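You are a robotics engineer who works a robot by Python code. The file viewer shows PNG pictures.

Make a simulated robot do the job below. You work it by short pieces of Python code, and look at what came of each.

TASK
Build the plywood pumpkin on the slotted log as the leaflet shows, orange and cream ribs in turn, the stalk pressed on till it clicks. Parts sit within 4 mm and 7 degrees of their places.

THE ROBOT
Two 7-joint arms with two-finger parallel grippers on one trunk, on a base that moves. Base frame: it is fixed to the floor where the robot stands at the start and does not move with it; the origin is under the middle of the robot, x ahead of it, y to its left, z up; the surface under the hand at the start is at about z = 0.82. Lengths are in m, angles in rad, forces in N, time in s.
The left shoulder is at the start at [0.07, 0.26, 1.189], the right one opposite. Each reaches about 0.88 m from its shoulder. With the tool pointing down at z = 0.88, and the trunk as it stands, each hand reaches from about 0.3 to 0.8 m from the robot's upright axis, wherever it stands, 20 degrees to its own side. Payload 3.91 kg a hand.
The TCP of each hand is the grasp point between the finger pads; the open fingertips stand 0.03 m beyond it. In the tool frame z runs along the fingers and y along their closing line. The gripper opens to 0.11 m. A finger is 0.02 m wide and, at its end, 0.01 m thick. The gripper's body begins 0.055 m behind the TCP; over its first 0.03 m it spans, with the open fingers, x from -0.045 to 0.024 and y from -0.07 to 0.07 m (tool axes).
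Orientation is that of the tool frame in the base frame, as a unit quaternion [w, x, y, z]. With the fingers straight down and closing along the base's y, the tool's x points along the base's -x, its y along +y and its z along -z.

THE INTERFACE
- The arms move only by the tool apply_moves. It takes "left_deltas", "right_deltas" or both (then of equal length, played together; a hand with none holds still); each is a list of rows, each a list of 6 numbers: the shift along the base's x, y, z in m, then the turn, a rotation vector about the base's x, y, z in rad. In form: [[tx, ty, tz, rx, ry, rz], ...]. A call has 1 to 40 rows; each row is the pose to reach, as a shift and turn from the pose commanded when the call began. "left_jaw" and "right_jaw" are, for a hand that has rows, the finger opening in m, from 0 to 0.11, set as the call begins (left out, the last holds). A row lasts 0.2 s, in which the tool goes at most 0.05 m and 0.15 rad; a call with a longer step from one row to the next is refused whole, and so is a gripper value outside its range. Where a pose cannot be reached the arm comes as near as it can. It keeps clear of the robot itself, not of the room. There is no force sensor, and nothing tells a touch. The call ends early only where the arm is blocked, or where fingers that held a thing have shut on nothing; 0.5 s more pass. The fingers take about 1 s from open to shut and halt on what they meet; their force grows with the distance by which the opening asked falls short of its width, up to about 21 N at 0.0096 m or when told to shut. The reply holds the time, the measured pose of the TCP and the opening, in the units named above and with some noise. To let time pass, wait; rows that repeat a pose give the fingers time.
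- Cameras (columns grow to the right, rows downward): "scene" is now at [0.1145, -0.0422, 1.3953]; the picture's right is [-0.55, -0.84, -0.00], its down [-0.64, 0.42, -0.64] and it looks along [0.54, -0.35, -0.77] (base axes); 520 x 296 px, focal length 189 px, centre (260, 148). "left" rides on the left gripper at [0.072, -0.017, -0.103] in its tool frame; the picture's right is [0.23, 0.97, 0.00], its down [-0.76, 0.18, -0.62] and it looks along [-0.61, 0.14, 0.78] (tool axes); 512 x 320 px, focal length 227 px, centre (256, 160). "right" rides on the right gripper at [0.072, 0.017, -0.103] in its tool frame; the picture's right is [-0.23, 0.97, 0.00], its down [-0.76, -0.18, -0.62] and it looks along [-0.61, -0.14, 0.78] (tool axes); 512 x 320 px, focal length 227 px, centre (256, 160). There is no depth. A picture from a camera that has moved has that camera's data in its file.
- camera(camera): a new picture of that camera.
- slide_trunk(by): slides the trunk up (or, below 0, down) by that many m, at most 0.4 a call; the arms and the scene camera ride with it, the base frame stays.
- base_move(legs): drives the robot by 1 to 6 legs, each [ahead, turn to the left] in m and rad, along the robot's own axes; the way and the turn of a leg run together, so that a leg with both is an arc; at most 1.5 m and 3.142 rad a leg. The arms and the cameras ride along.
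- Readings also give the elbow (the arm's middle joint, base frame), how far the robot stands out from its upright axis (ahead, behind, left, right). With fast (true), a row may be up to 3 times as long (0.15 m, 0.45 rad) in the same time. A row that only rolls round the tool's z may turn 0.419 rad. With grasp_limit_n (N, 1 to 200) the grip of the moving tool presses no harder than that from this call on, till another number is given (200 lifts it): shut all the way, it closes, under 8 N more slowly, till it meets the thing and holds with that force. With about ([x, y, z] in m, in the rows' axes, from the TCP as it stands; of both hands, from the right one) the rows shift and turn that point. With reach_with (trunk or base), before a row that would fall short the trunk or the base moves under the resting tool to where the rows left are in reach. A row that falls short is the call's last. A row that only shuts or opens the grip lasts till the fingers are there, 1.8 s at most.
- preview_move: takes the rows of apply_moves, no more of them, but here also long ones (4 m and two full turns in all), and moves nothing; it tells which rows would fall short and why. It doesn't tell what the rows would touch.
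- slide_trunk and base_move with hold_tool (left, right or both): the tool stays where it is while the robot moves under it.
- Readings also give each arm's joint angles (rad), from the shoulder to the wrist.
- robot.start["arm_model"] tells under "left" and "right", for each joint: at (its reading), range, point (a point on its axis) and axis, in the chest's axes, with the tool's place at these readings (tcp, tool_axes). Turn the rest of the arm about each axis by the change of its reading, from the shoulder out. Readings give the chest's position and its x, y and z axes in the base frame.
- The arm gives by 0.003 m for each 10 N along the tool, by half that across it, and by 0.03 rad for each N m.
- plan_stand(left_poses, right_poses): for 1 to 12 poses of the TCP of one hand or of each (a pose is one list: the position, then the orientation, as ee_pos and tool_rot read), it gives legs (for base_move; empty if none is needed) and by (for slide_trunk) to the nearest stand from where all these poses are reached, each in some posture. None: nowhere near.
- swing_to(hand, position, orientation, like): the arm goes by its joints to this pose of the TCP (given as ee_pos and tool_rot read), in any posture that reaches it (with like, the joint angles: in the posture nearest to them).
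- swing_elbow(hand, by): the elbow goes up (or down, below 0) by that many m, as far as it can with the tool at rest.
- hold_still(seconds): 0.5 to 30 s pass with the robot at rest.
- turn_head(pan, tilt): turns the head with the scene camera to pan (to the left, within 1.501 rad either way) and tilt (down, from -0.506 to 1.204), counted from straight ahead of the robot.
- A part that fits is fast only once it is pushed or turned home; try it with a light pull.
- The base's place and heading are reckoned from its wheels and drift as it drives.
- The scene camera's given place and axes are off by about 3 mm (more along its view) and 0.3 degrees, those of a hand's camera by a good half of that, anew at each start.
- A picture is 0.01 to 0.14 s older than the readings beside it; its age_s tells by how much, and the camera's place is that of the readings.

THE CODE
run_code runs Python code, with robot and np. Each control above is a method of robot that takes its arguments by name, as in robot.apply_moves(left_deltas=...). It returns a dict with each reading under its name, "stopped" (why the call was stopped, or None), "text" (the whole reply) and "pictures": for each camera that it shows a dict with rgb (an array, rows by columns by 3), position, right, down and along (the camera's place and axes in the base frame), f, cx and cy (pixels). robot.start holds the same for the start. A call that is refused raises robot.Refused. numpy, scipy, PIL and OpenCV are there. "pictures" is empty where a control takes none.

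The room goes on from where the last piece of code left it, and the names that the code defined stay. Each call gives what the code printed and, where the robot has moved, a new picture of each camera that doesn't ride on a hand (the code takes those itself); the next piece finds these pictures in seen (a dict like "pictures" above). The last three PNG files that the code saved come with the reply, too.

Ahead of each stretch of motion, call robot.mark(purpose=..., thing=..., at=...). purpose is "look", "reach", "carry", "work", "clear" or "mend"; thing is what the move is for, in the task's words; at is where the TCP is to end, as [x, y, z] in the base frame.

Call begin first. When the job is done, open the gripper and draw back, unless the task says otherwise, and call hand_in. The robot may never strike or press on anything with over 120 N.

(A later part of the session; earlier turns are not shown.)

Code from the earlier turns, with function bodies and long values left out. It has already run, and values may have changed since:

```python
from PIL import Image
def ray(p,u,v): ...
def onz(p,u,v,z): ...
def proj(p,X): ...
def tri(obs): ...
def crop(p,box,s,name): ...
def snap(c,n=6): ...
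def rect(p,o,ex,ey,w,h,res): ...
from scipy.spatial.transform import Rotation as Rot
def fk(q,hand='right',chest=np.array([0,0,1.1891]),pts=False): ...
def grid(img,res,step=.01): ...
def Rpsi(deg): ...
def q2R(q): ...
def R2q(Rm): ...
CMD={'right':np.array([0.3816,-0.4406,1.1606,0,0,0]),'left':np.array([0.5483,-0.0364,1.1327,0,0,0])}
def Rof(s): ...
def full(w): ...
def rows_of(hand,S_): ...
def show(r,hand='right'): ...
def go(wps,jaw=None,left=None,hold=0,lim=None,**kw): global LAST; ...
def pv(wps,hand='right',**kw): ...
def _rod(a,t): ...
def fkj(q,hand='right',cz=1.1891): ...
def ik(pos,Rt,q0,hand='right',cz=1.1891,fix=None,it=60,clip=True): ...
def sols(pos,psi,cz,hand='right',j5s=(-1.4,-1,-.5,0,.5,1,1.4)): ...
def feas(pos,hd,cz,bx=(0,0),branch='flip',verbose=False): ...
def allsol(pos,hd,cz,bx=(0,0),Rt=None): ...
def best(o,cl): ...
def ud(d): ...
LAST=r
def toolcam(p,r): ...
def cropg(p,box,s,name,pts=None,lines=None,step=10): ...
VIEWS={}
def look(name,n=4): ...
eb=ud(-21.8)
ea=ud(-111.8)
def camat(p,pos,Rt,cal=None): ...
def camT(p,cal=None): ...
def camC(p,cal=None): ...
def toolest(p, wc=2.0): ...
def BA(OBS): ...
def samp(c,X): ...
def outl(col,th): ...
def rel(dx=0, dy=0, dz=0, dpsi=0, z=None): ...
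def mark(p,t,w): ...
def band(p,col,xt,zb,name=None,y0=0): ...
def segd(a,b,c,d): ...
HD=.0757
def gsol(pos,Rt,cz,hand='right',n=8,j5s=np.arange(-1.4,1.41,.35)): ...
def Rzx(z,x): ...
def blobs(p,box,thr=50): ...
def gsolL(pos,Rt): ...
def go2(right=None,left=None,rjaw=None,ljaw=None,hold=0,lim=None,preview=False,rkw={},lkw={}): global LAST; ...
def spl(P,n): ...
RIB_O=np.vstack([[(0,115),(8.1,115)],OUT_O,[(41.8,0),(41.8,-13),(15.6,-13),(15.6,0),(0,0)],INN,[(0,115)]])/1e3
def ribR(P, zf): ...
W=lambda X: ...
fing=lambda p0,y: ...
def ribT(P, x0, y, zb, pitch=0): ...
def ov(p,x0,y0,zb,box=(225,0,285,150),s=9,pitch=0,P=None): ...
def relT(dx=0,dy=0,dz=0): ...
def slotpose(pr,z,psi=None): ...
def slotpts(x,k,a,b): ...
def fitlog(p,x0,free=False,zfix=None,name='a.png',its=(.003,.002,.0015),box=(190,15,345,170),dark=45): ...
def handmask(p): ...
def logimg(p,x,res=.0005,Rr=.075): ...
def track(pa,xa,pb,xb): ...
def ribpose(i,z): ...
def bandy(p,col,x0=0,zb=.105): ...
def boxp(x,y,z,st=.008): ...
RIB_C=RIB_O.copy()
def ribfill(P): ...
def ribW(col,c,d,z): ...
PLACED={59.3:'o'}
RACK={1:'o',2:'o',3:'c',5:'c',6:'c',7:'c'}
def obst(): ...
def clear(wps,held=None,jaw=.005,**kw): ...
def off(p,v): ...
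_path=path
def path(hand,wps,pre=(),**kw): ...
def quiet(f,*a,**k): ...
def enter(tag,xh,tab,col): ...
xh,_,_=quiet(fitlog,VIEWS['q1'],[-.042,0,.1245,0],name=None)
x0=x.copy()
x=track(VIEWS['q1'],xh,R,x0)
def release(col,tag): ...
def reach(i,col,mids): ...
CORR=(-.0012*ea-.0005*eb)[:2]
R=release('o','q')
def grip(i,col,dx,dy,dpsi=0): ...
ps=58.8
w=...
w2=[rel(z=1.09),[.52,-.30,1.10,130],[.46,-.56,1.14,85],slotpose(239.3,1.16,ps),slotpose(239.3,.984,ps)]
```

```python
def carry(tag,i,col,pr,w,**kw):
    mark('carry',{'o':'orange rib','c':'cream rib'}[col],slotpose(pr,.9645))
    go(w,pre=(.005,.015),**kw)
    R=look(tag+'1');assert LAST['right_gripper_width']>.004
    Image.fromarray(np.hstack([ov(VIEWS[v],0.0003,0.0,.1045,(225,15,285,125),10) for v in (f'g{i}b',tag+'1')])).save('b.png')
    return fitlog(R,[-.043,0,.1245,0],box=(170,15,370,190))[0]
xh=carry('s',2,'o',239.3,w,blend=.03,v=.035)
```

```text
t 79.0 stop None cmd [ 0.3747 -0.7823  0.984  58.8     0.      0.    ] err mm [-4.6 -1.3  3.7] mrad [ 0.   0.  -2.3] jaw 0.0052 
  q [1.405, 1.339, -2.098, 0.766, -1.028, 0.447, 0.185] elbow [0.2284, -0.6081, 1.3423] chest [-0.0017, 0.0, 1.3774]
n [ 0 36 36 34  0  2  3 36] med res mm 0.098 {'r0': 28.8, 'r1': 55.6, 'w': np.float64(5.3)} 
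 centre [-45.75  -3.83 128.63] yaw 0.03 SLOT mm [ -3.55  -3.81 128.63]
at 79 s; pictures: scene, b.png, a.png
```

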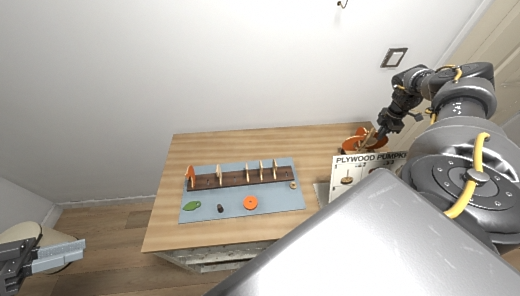

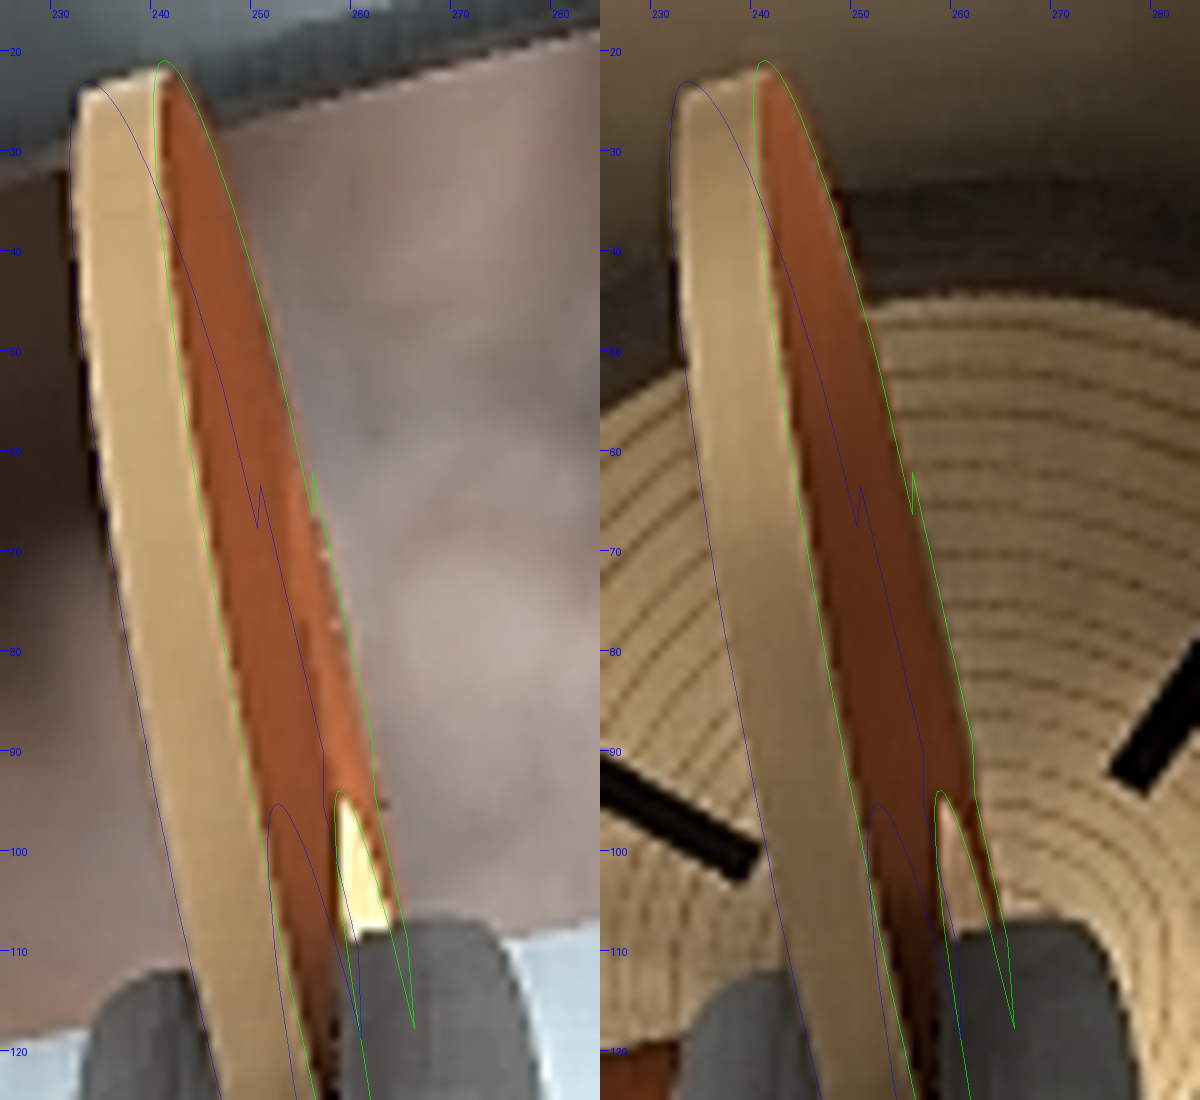

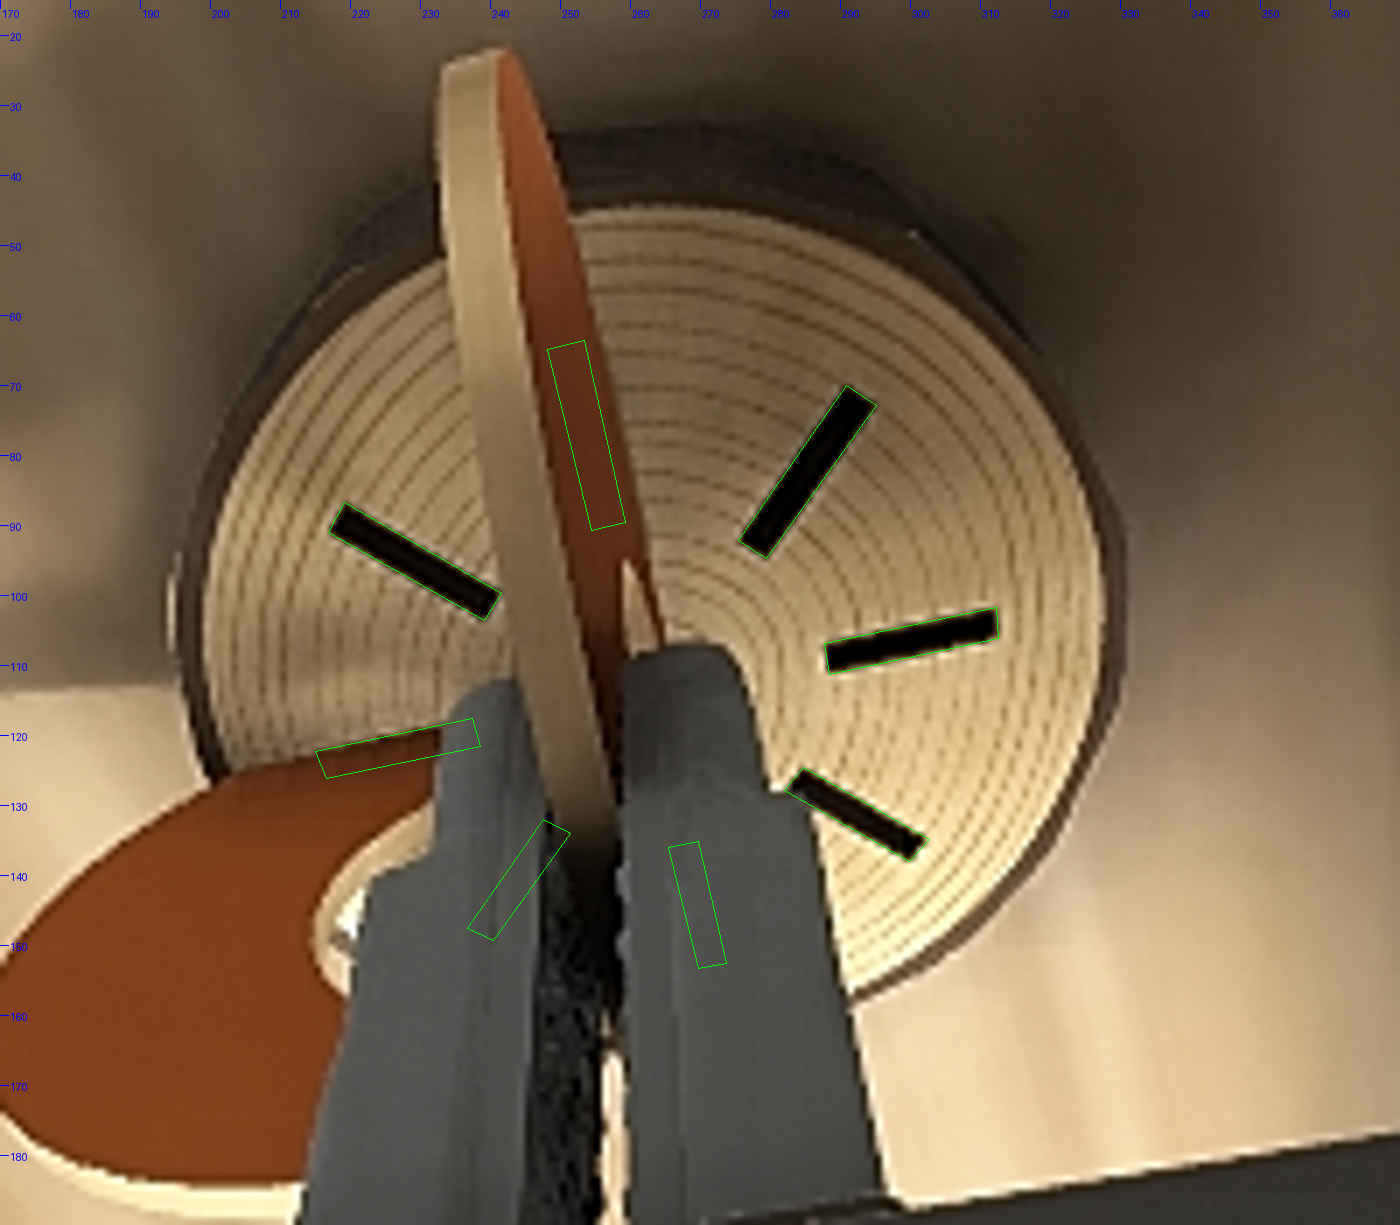

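```python
R=look('s1');xh,sc,_=fitlog(R,xh,name=None);print(toolest(R)[2]*1e3,LAST['chest axes'])
tab=np.array([-.0017,0.0])
d=sc[:2]-tab
go([rel(d[0]*.8,d[1]*.8,-.005)],v=.01)
R=look('s1');x0=xh.copy();x0[:3]=[-.044,0,.122];xh,sc,_=fitlog(R,x0);print(toolest(R)[2]*1e3,LAST['chest axes'])
```

```text
n [ 0 36 36 34  0  2  3 36] med res mm 0.096 {'r0': 28.8, 'r1': 55.6, 'w': np.float64(5.29)} 
 centre [-45.76  -3.83 128.64] yaw 0.02 SLOT mm [ -3.56  -3.81 128.64]
[[-4.4616 -1.3162  4.3008  2.1625  0.2746 -0.2381]
 [-4.5551 -1.3142  3.7     0.      0.     -2.346 ]] [[0.9971, 0.0756, 0.001], [-0.0756, 0.9971, 0.0002], [-0.001, -0.0003, 1.0]]
t 79.9 stop None cmd [ 0.378  -0.7826  0.979  58.8     0.      0.    ] err mm [-0.9 -0.5  0.6] mrad [ 0.8  2.7 -2.3] jaw 0.0052 
  q [1.367, 1.306, -2.103, 0.723, -1.0, 0.483, 0.197] elbow [0.2362, -0.6031, 1.338] chest [0.0006, 0.0006, 1.3764]
n [17 36 36 36  0  0  1 29] med res mm 0.091 {'r0': 28.8, 'r1': 55.6, 'w': np.float64(5.3)} 
 centre [-42.23   2.11 121.14] yaw 0.01 SLOT mm [ -0.03   2.12 121.14]
[[-1.1087 -0.9274  1.7078  1.8592  1.7587  0.07  ]
 [-0.9331 -0.5104  0.6     0.7604  2.7236 -2.346 ]] [[0.9971, 0.0757, -0.0006], [-0.0757, 0.9971, 0.0002], [0.0006, -0.0001, 1.0]]
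at 80 s; pictures: scene, a.png
```

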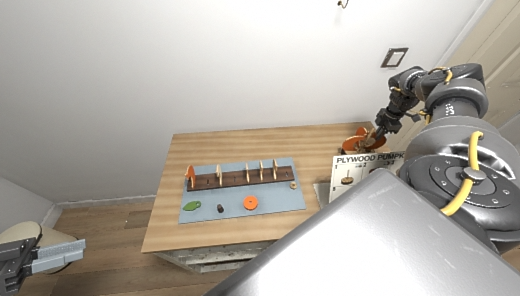

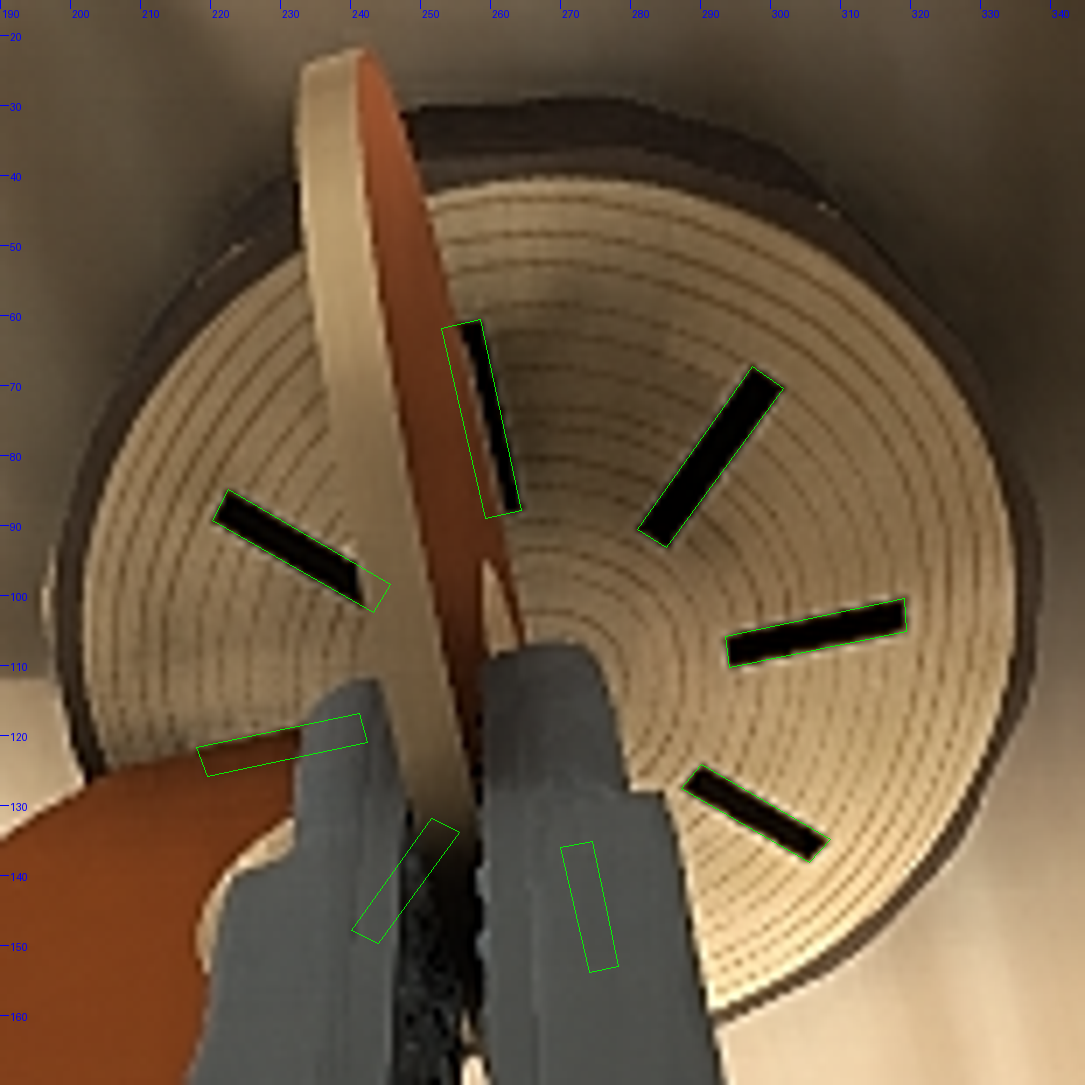

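```python
def enter(tag,xh,tab,col):
    H=VIEWS[tag+'1'];sc=slotpts(xh,0,.0422,0);thing={'o':'orange rib','c':'cream rib'}[col]
    d=(sc[:2]-tab)*.8;dz=xh[2]-.1125
    w0=rel(d[0],d[1],-min(.003,max(0,dz-.007)),-np.degrees(xh[3])+.12);w1=off(w0,[0,0,0]);w1[2]=CMD['right'][2]-dz
    go([w0,w1],v=.005,blend=.001)
    R=look(tag+'2');x=track(H,xh,R,np.array([tab[0]-.0422,tab[1],.1135,0.002]));print('z err',toolest(R)[2][:,2]*1e3)
    if x[2]>.1155:
        fitlog(R,x);print('NOT ENTERED?');return x,False
    e=slotpts(x,0,.0422,0)[:2]-tab
    w=rel(0,0,z=.9615);mark('work',thing,w);go([w],v=.005)
    R=look(tag+'3');x0=x.copy();x0[2]=.1055;x=track(H,xh,R,x0);print('z err',toolest(R)[2][:,2]*1e3)
    Image.fromarray(np.hstack([ov(VIEWS[tag+v],0.0003,0.0,.1045,(190,15,330,165),6,P=RIB_O if col=='o' else RIB_C) for v in '13'])).save('b.png')
    return x,True
def align(tag,xh,tab,tol=.0009):
    for k in range(3):
        d=slotpts(xh,0,.0422,0)[:2]-tab
        e=toolest(VIEWS[tag+'1'])[2][:,:3].mean(0);et=Rof(CMD['right']).T@e;big=np.linalg.norm(e)>.0025
        if abs(d[1])<tol and abs(d[0])<tol*1.3 and not big:return xh,True
        c=d*.9+(et[:2]*.75 if big else 0)
        dz=max(0,xh[2]-.1207-(e[2]*.75 if big else 0))
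        go([rel(c[0],c[1],-dz,-np.degrees(xh[3])+.12)],v=.01)
        R=look(tag+'1');xh=fitlog(R,[tab[0]-.0422,tab[1],min(xh[2],.1207),.002])[0]
    return xh,False
xh,ok=align('s',xh,tab)
if ok:x,ok=enter('s',xh,tab,'o')
```

```text
t 80.4 stop None cmd [ 0.3756 -0.7829  0.9786 58.9075  0.      0.    ] err mm [ 0.5 -0.6  0.1] mrad [ 0.   0.  -4.2] jaw 0.0052 
  q [1.361, 1.307, -2.101, 0.724, -0.995, 0.483, 0.197] elbow [0.2358, -0.6025, 1.334] chest [0.0001, 0.0006, 1.3764]
n [15 36 36 36  0  0  1 30] med res mm 0.104 {'r0': 28.8, 'r1': 55.6, 'w': np.float64(5.31)} 
 centre [-43.53   1.16 119.92] yaw 0.04 SLOT mm [ -1.33   1.19 119.92]
t 81.1 stop None cmd [ 0.3745 -0.7826  0.9786 58.9864  0.      0.    ] err mm [-0.4 -0.4 -0.1] mrad [ 0.   0.  -5.6] jaw 0.0052 
  q [1.361, 1.314, -2.098, 0.735, -0.995, 0.476, 0.201] elbow [0.2335, -0.6031, 1.3362] chest [0.0003, 0.0001, 1.3764]
n [ 0 36 36 36  0  0  0 35] med res mm 0.086 {'r0': 28.8, 'r1': 55.6, 'w': np.float64(5.33)} 
 centre [-43.94  -0.38 119.5 ] yaw 0.02 SLOT mm [ -1.74  -0.37 119.5 ]
t 82.0 stop None cmd [ 0.3748 -0.7827  0.9716 59.0875  0.      0.    ] err mm [-0.9 -1.   0.3] mrad [0.8 2.7 2.6] jaw 0.0052 
  q [1.328, 1.302, -2.096, 0.723, -0.967, 0.494, 0.206] elbow [0.2333, -0.6025, 1.3326] chest [0.0003, 0.0001, 1.3764]
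track slot [ -1.49  -0.22 112.12] yaw 0.55
z err [0.5495 0.3359]
t 83.1 stop None cmd [ 0.3748 -0.7827  0.9615 59.0875  0.      0.    ] err mm [-0.5  0.9  4.2] mrad [1.7 1.  1.6] jaw 0.0052 
  q [1.292, 1.285, -2.093, 0.698, -0.941, 0.518, 0.22] elbow [0.2404, -0.6002, 1.3261] chest [-0.0007, 0.0008, 1.3776]
track slot [ -0.8   -0.32 106.04] yaw 0.41
z err [3.6468 4.2   ]
at 83 s; pictures: scene, a.png, b.png
```

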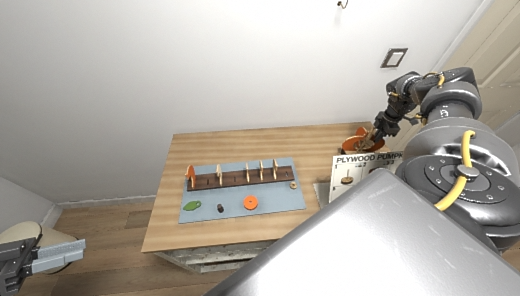

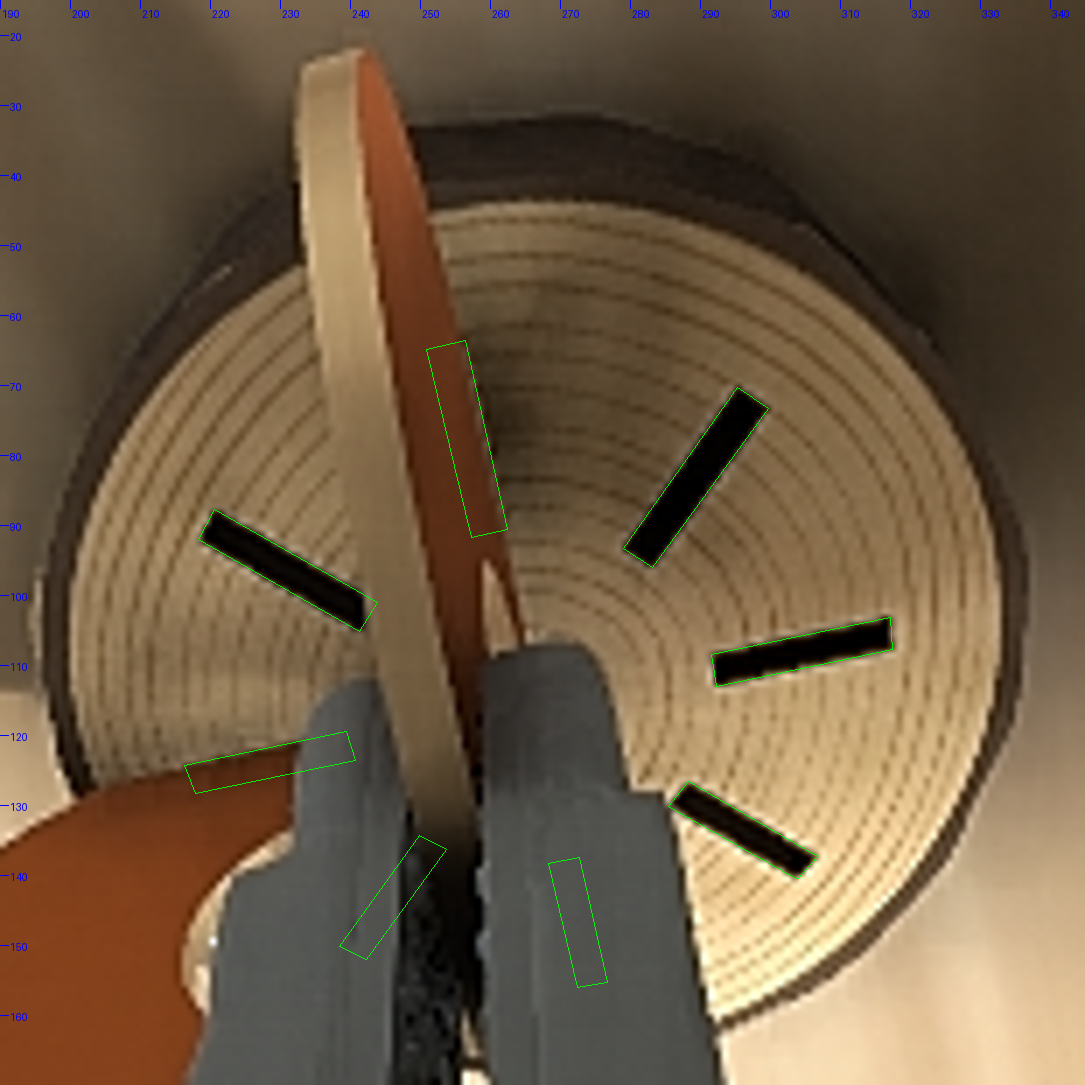

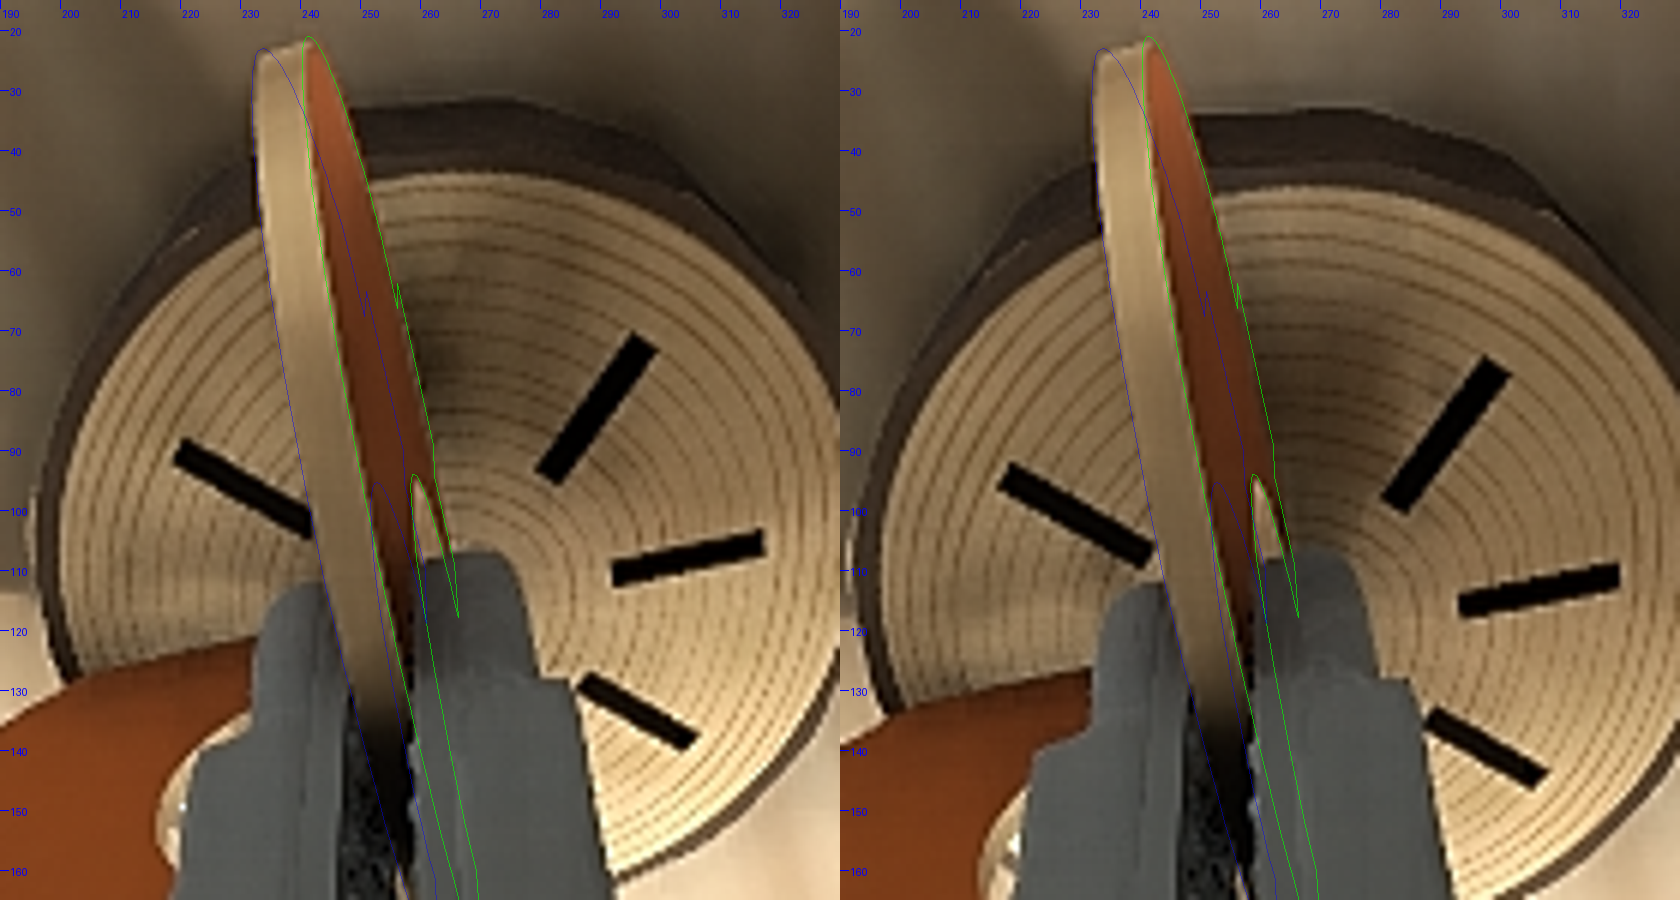

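```python
LC=np.array([.3966,-.7466])
def slotpose(pr,z,psi=None):return np.r_[LC+.0424*ud(pr-.3)[:2],z,pr+180 if psi is None else psi,0,0]
def path(hand,wps,pre=(),post=(),**kw):
    c=CMD[hand].copy();A=[off(c,[0,0,d]) for d in pre];wps=[full(x) for x in wps];Z=[]
    if len(post):e=wps[-1].copy();wps[-1]=off(e,[0,0,post[0]]);Z=[off(e,[0,0,d]) for d in list(post[1:])+[0]]
    if A:CMD[hand]=A[-1]
    try:B=_path(hand,wps,**kw)
    finally:CMD[hand]=c
    return np.vstack(A+[B]+Z)
def reach(i,col,mids,zup=1.035):
    w=[rel(z=zup)]+mids+[ribpose(i,1.02),ribpose(i,.9478)]
    kw=dict(blend=.025,post=(.005,.0015),v=.045,w=.147)
    r=pv(w,**kw);assert 'every row' in r['text'];clear(w,None,.026,blend=.025)
    mark('reach',{'o':'orange rib','c':'cream rib'}[col],w[-1]);go(w,jaw=.026,**kw)
    R=look(f'g{i}a');y=bandy(R,col)
    Image.fromarray(np.hstack([ov(R,0,y,.105,(215,15,295,200),7,P=RIB_O if col=='o' else RIB_C),ov(VIEWS['g4a'],0,-.0015,.105,(215,15,295,200),7)])).save('a.png');return y
R=release('o','s');PLACED[239.3]='o';ov(R,0,0,.105,(180,15,340,200),5).save('b.png')
y=reach(1,'o',[[.46,-.58,1.07,90],[.53,-.3,1.05,130]],zup=1.075)
```

```text
t 84.0 stop None cmd [ 0.3748 -0.7827  0.9638 59.0875  0.      0.    ] err mm [-0.1  0.5  1.4] mrad [1.7 1.  1.6] jaw 0.022 
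  q [1.293, 1.288, -2.091, 0.702, -0.942, 0.515, 0.22] elbow [0.2394, -0.6004, 1.3265] chest [0.0007, -0.0003, 1.3771]
27 every row is in reach
   ('hand', 'rod') 0.0113 [ 0.375 -0.783  0.967 59.087]
   ('hand', 'p59.3') 0.0517 [ 0.375 -0.783  0.967 59.087]
   ('hand', 'p329.3') 0.0502 [ 0.375 -0.783  0.967 59.087]
   ('hand', 'p239.3') 0.0475 [ 0.375 -0.783  0.967 59.087]
   ('fing', 'rod') 0.0297 [ 0.394 -0.737  1.074 66.131]
   ('fing', 'p59.3') 0.0475 [ 0.375 -0.783  1.006 59.087]
   ('fing', 'p329.3') 0.0323 [ 0.375 -0.783  1.006 59.087]
   ('fing', 'p239.3') 0.0127 [ 0.375 -0.783  0.986 59.087]
   ('fing', 'rack') 0.013 [  0.618   0.025   0.97  158.3  ]
   ('hand', 'rack') 0.0453 [  0.618   0.025   0.948 158.3  ]
t 89.9 stop None cmd [  0.6179   0.0251   0.9478 158.3      0.       0.    ] err mm [ 0.9 -1.1 -0.6] mrad [ 2.  -0.4  0.4] jaw 0.0258 
  q [1.398, -0.265, -2.22, 0.56, -1.073, 0.396, -0.133] elbow [0.4288, -0.1043, 1.2976] chest [-0.0001, -0.0005, 1.3787]
[-1.63 -1.65 -1.65 -1.65 -1.68 -1.63 -1.58 -1.55 -1.48 -1.43]
at 90 s; pictures: scene, b.png, a.png
```

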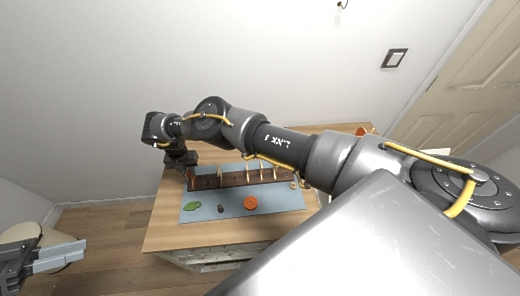

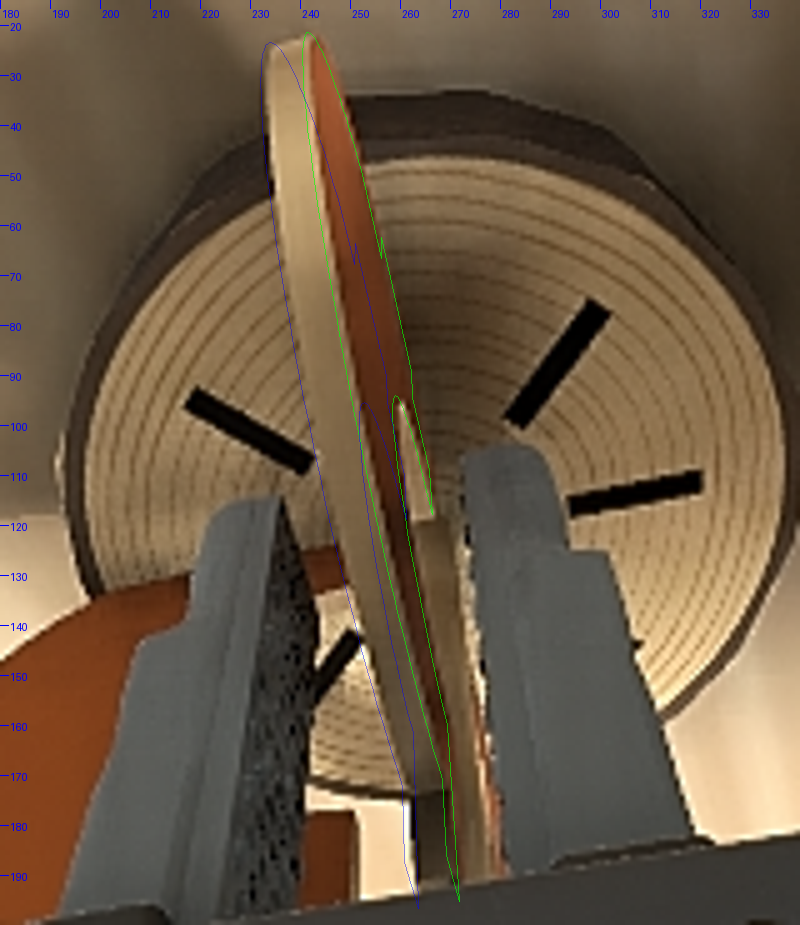

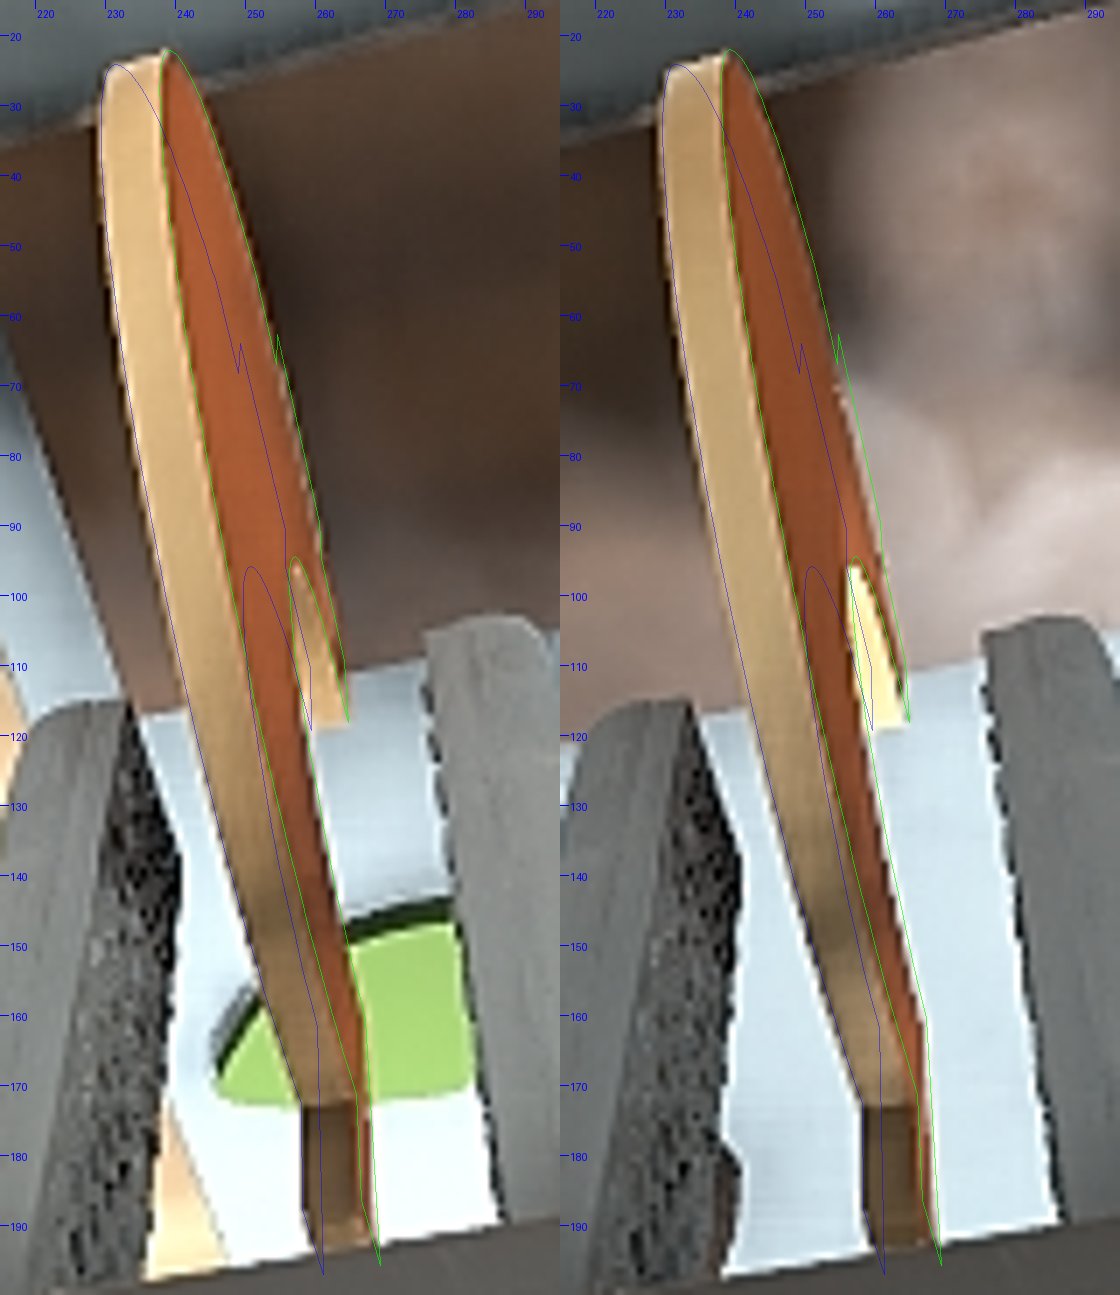

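```python
grip(1,'o',-.0005,-.0012)
ps=-31.1
KW=dict(blend=.03,v=.04,w=.147,post=(.007,.003,.001))
w=[rel(z=1.092),[.51,-.33,1.10,62],slotpose(149.3,1.112,ps),slotpose(149.3,.982,ps)]
r=pv(w,pre=(.005,.015),**KW);clear(w,'o',blend=.03)
w=[rel(z=1.092),[.51,-.33,1.10,62],off(slotpose(149.3,1.11,-20),.05*ud(59)+.015*ud(149)),off(slotpose(149.3,1.07,ps),.008*ud(149)),slotpose(149.3,1.0,ps),slotpose(149.3,.982,ps)]
r=pv(w,pre=(.005,.015),**KW);clear(w,'o',blend=.03)
```

```text
t 90.8 stop None cmd [  0.6179   0.0264   0.9478 158.3      0.       0.    ] err mm [-0.  -1.9  0.5] mrad [ 2.  -0.4 -1.5] jaw 0.0048 
  q [1.396, -0.269, -2.224, 0.555, -1.073, 0.4, -0.133] elbow [0.4277, -0.1019, 1.2998] chest [0.0009, -0.0009, 1.3776]
[-2.55 -2.58 -0.15  0.17  0.2   0.2   0.22  0.22  0.25  0.22]
35 right hand would fall short: row 26, 27, 28, 29, 30, 31, 32, 33, 34, 35 (row 26: joint 3, 5 at its end (1 is at the shoulder); short by 0.03 m and 0.105 rad; another posture of the arm reaches the last pose; with reach_with the robot looks for a place from which the rows are in reach)
   ('held', 'rack') 0.0276 [  0.581  -0.095   1.095 125.508]
   ('held', 'p59.3') 0.0192 [  0.36   -0.725   1.063 -31.1  ]
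   ('held', 'rod') 0.0137 [  0.36   -0.725   1.083 -31.097]
   ('held', 'p329.3') 0.0272 [  0.36   -0.725   1.073 -31.1  ]
   ('held', 'p239.3') 0.0192 [  0.36   -0.725   0.982 -31.1  ]
   ('fing', 'rod') 0.0325 [  0.36   -0.725   0.982 -31.1  ]
   ('fing', 'p59.3') 0.0323 [  0.36   -0.725   0.994 -31.1  ]
   ('fing', 'p239.3') 0.0325 [  0.36   -0.725   1.004 -31.1  ]
   ('hand', 'leaflet') 0.0348 [  0.36   -0.725   0.986 -31.1  ]
   ('fing', 'p329.3') 0.046 [  0.36   -0.725   0.982 -31.1  ]
   ('hand', 'rod') 0.0254 [  0.36   -0.725   0.982 -31.1  ]
35 right hand would fall short: row 26, 27, 28, 29, 30, 31, 32, 33, 34, 35 (row 26: joint 3, 5 at its end (1 is at the shoulder); short by 0.02 m and 0.07 rad; another posture of the arm reaches the last pose; with reach_with the robot looks for a place from which the rows are in reach)
   ('held', 'rack') 0.0277 [  0.581  -0.097   1.095 125.099]
   ('held', 'p59.3') 0.0192 [  0.36   -0.725   0.982 -31.1  ]
   ('held', 'rod') 0.0137 [  0.36   -0.725   0.986 -31.1  ]
   ('held', 'p329.3') 0.0272 [  0.36   -0.725   0.982 -31.1  ]
   ('held', 'p239.3') 0.0192 [  0.36   -0.725   0.982 -31.1  ]
   ('fing', 'rod') 0.0325 [  0.36   -0.725   0.982 -31.1  ]
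   ('hand', 'leaflet') 0.0343 [  0.36   -0.724   1.004 -31.1  ]
   ('fing', 'p59.3') 0.0323 [  0.36   -0.725   0.986 -31.1  ]
   ('fing', 'p239.3') 0.0325 [  0.36   -0.725   0.986 -31.1  ]
   ('fing', 'p329.3') 0.046 [  0.36   -0.725   0.982 -31.1  ]
   ('hand', 'rod') 0.0254 [  0.36   -0.725   0.982 -31.1  ]
at 91 s; pictures: scene, b.png
```

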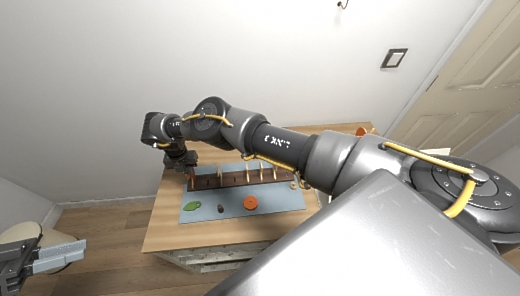

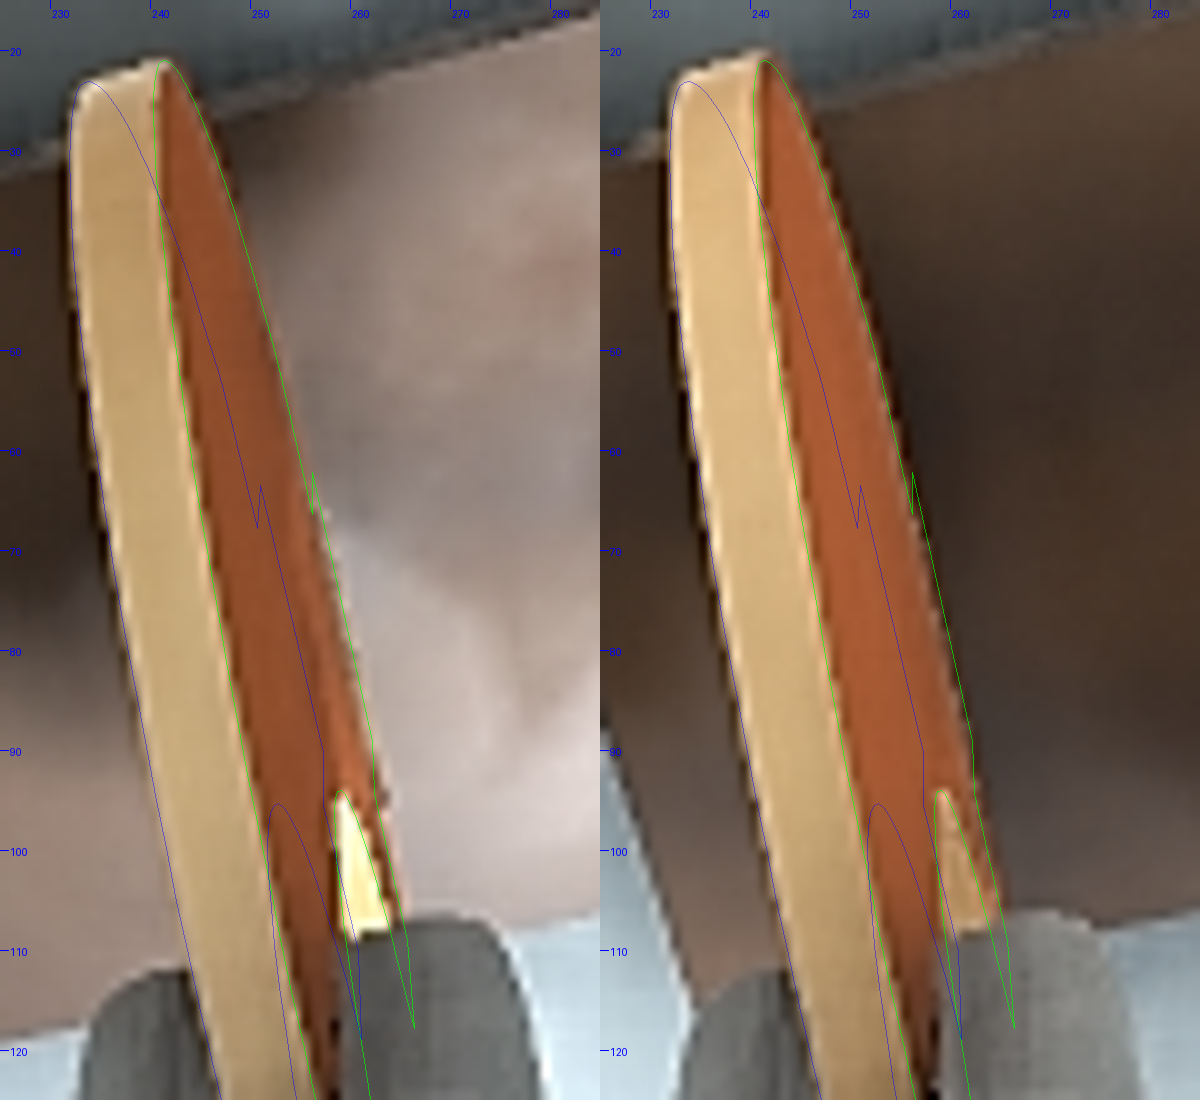

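```python
for z in (1.04,1.025):
    w=[rel(z=1.092),[.51,-.33,1.095,62],off(slotpose(149.3,z+.01,-10),.12*ud(59)+.014*ud(149)),off(slotpose(149.3,z,ps),.012*ud(149)),slotpose(149.3,1.005,ps),slotpose(149.3,.982,ps)]
    r=pv(w,pre=(.005,.015),**KW);clear(w,'o',blend=.03)
    S_=path('right',w,pre=(.005,.015),**KW);print([round(best(allsol(s[:3],HD,1.379),'n-'),2) for s in S_[18:]])
```

```text
34 right hand would fall short: row 28, 29, 30, 31, 32, 33, 34 (row 28: joint 7 at its end (1 is at the shoulder); short by 0.009 m and 1.326 rad; another posture of the arm reaches the last pose; with reach_with the robot looks for a place from which the rows are in reach)
   ('held', 'rack') 0.0265 [  0.581  -0.097   1.093 125.07 ]
   ('hand', 'leaflet') 0.0341 [  0.359  -0.724   1.004 -31.1  ]
   ('held', 'p59.3') 0.0192 [  0.36   -0.725   0.982 -31.1  ]
   ('fing', 'rod') 0.0325 [  0.36   -0.725   0.982 -31.1  ]
   ('fing', 'p59.3') 0.0323 [  0.36   -0.725   0.994 -31.1  ]
   ('held', 'rod') 0.0137 [  0.36   -0.725   0.994 -31.1  ]
   ('held', 'p329.3') 0.0272 [  0.36   -0.725   0.982 -31.1  ]
   ('held', 'p239.3') 0.0192 [  0.36   -0.725   0.982 -31.1  ]
   ('fing', 'p239.3') 0.0325 [  0.36   -0.725   0.994 -31.1  ]
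   ('fing', 'p329.3') 0.046 [  0.36   -0.725   0.982 -31.1  ]
   ('hand', 'rod') 0.0254 [  0.36   -0.725   0.982 -31.1  ]
[np.float64(0.27), np.float64(0.27), np.float64(0.27), np.float64(0.26), np.float64(0.21), np.float64(0.17), np.float64(0.17), np.float64(0.17), np.float64(0.17), np.float64(-0.57), -9, np.float64(0.35), np.float64(0.37), np.float64(0.37), np.float64(0.37), np.float64(0.37)]
34 right hand would fall short: row 28, 29, 30, 31, 32, 33, 34 (row 28: joint 7 at its end (1 is at the shoulder); short by 0.008 m and 1.309 rad; another posture of the arm reaches the last pose; with reach_with the robot looks for a place from which the rows are in reach)
   ('held', 'rack') 0.0265 [  0.581  -0.097   1.093 125.043]
   ('hand', 'leaflet') 0.033 [  0.356  -0.722   1.013 -31.1  ]
   ('held', 'p59.3') 0.0192 [  0.36   -0.725   0.982 -31.1  ]
   ('fing', 'p59.3') 0.0323 [  0.36   -0.725   0.994 -31.1  ]
   ('fing', 'rod') 0.0325 [  0.36   -0.725   0.982 -31.1  ]
   ('held', 'rod') 0.0137 [  0.36   -0.725   0.994 -31.1  ]
   ('fing', 'p239.3') 0.0325 [  0.36   -0.725   0.994 -31.1  ]
   ('held', 'p329.3') 0.0272 [  0.36   -0.725   0.982 -31.1  ]
   ('held', 'p239.3') 0.0192 [  0.36   -0.725   0.982 -31.1  ]
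   ('fing', 'p329.3') 0.046 [  0.36   -0.725   0.982 -31.1  ]
   ('hand', 'rod') 0.0254 [  0.36   -0.725   0.982 -31.1  ]
[np.float64(0.27), np.float64(0.27), np.float64(0.27), np.float64(0.27), np.float64(0.27), np.float64(0.26), np.float64(0.24), np.float64(0.24), np.float64(0.17), np.float64(0.17), np.float64(0.17), np.float64(0.35), np.float64(0.37), np.float64(0.37), np.float64(0.37), np.float64(0.37)]
at 91 s; pictures: scene
```

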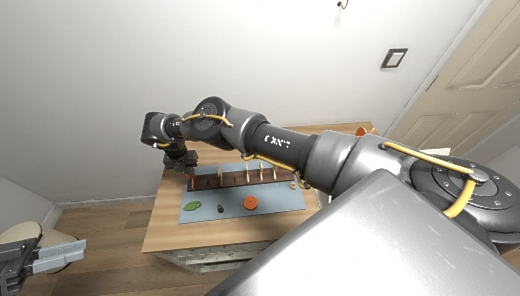

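```python
def rows_of(hand,S_):
    c=CMD[hand];R0=Rof(c);out=[];prev=np.zeros(3)
    for s in S_:
        rv=Rot.from_matrix(Rof(s)@R0.T).as_rotvec();n=np.linalg.norm(rv)
        if n>1e-6:rv=min([rv,rv-rv/n*2*np.pi],key=lambda v:np.linalg.norm(v-prev))
        prev=rv;out.append([float(x) for x in np.r_[s[:3]-c[:3],rv]])
    return out
z=1.025
w=[rel(z=1.092),[.51,-.33,1.095,62],off(slotpose(149.3,z+.01,-10),.12*ud(59)+.014*ud(149)),off(slotpose(149.3,z,ps),.012*ud(149)),slotpose(149.3,1.005,ps),slotpose(149.3,.982,ps)]
r=pv(w,pre=(.005,.015),**KW);assert 'every row' in r['text']
xh=carry('t',1,'o',149.3,w,**KW);print(toolest(VIEWS['t1'])[2]*1e3)
```

```text
34 every row is in reach
Traceback (most recent call last):
  File "code65", line 12, in <module>
    xh=carry('t',1,'o',149.3,w,**KW);print(toolest(VIEWS['t1'])[2]*1e3)
TypeError: carry() got multiple values for argument 'w'
at 91 s; pictures: scene
```

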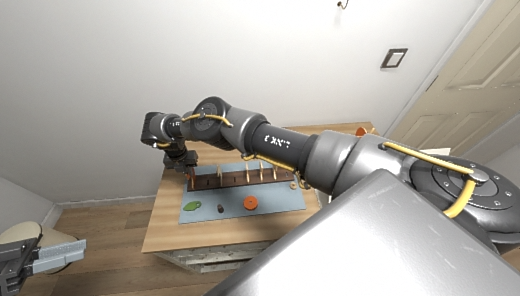

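```python
def carry(tag,i,col,pr,wps,**kw):
    mark('carry',{'o':'orange rib','c':'cream rib'}[col],slotpose(pr,.9645))
    go(wps,pre=(.005,.015),**kw)
    R=look(tag+'1');assert LAST['right_gripper_width']>.004
    Image.fromarray(np.hstack([ov(VIEWS[v],0.0003,0.0,.1045,(225,15,285,125),10) for v in (f'g{i}b',tag+'1')])).save('b.png')
    print(toolest(R)[2]*1e3)
    return fitlog(R,[-.043,0,.1225,0],box=(170,15,370,190))[0]
xh=carry('t',1,'o',149.3,w,**KW)
```

```text
t 97.8 stop None cmd [  0.3603  -0.7248   0.982  -31.1      0.       0.    ] err mm [-1.4  0.2  0.2] mrad [ 0.5  1.9 -2. ] jaw 0.0048 
  q [1.538, 1.485, -2.124, 1.19, -1.019, 0.206, 1.955] elbow [0.1768, -0.6237, 1.36] chest [0.0013, -0.0014, 1.3778]
[[-0.9982  0.4976 -0.5402  1.8036  2.7686  1.2414]
 [-1.3561  0.1624  0.2     0.5362  1.9271 -1.9872]]
n [ 3 11  0 36  0  1  0 32] med res mm 0.076 {'r0': 28.8, 'r1': 55.6, 'w': np.float64(5.26)} 
 centre [-44.54   0.11 122.16] yaw 0.19 SLOT mm [ -2.34   0.25 122.16]
at 98 s; pictures: scene, b.png, a.png
```

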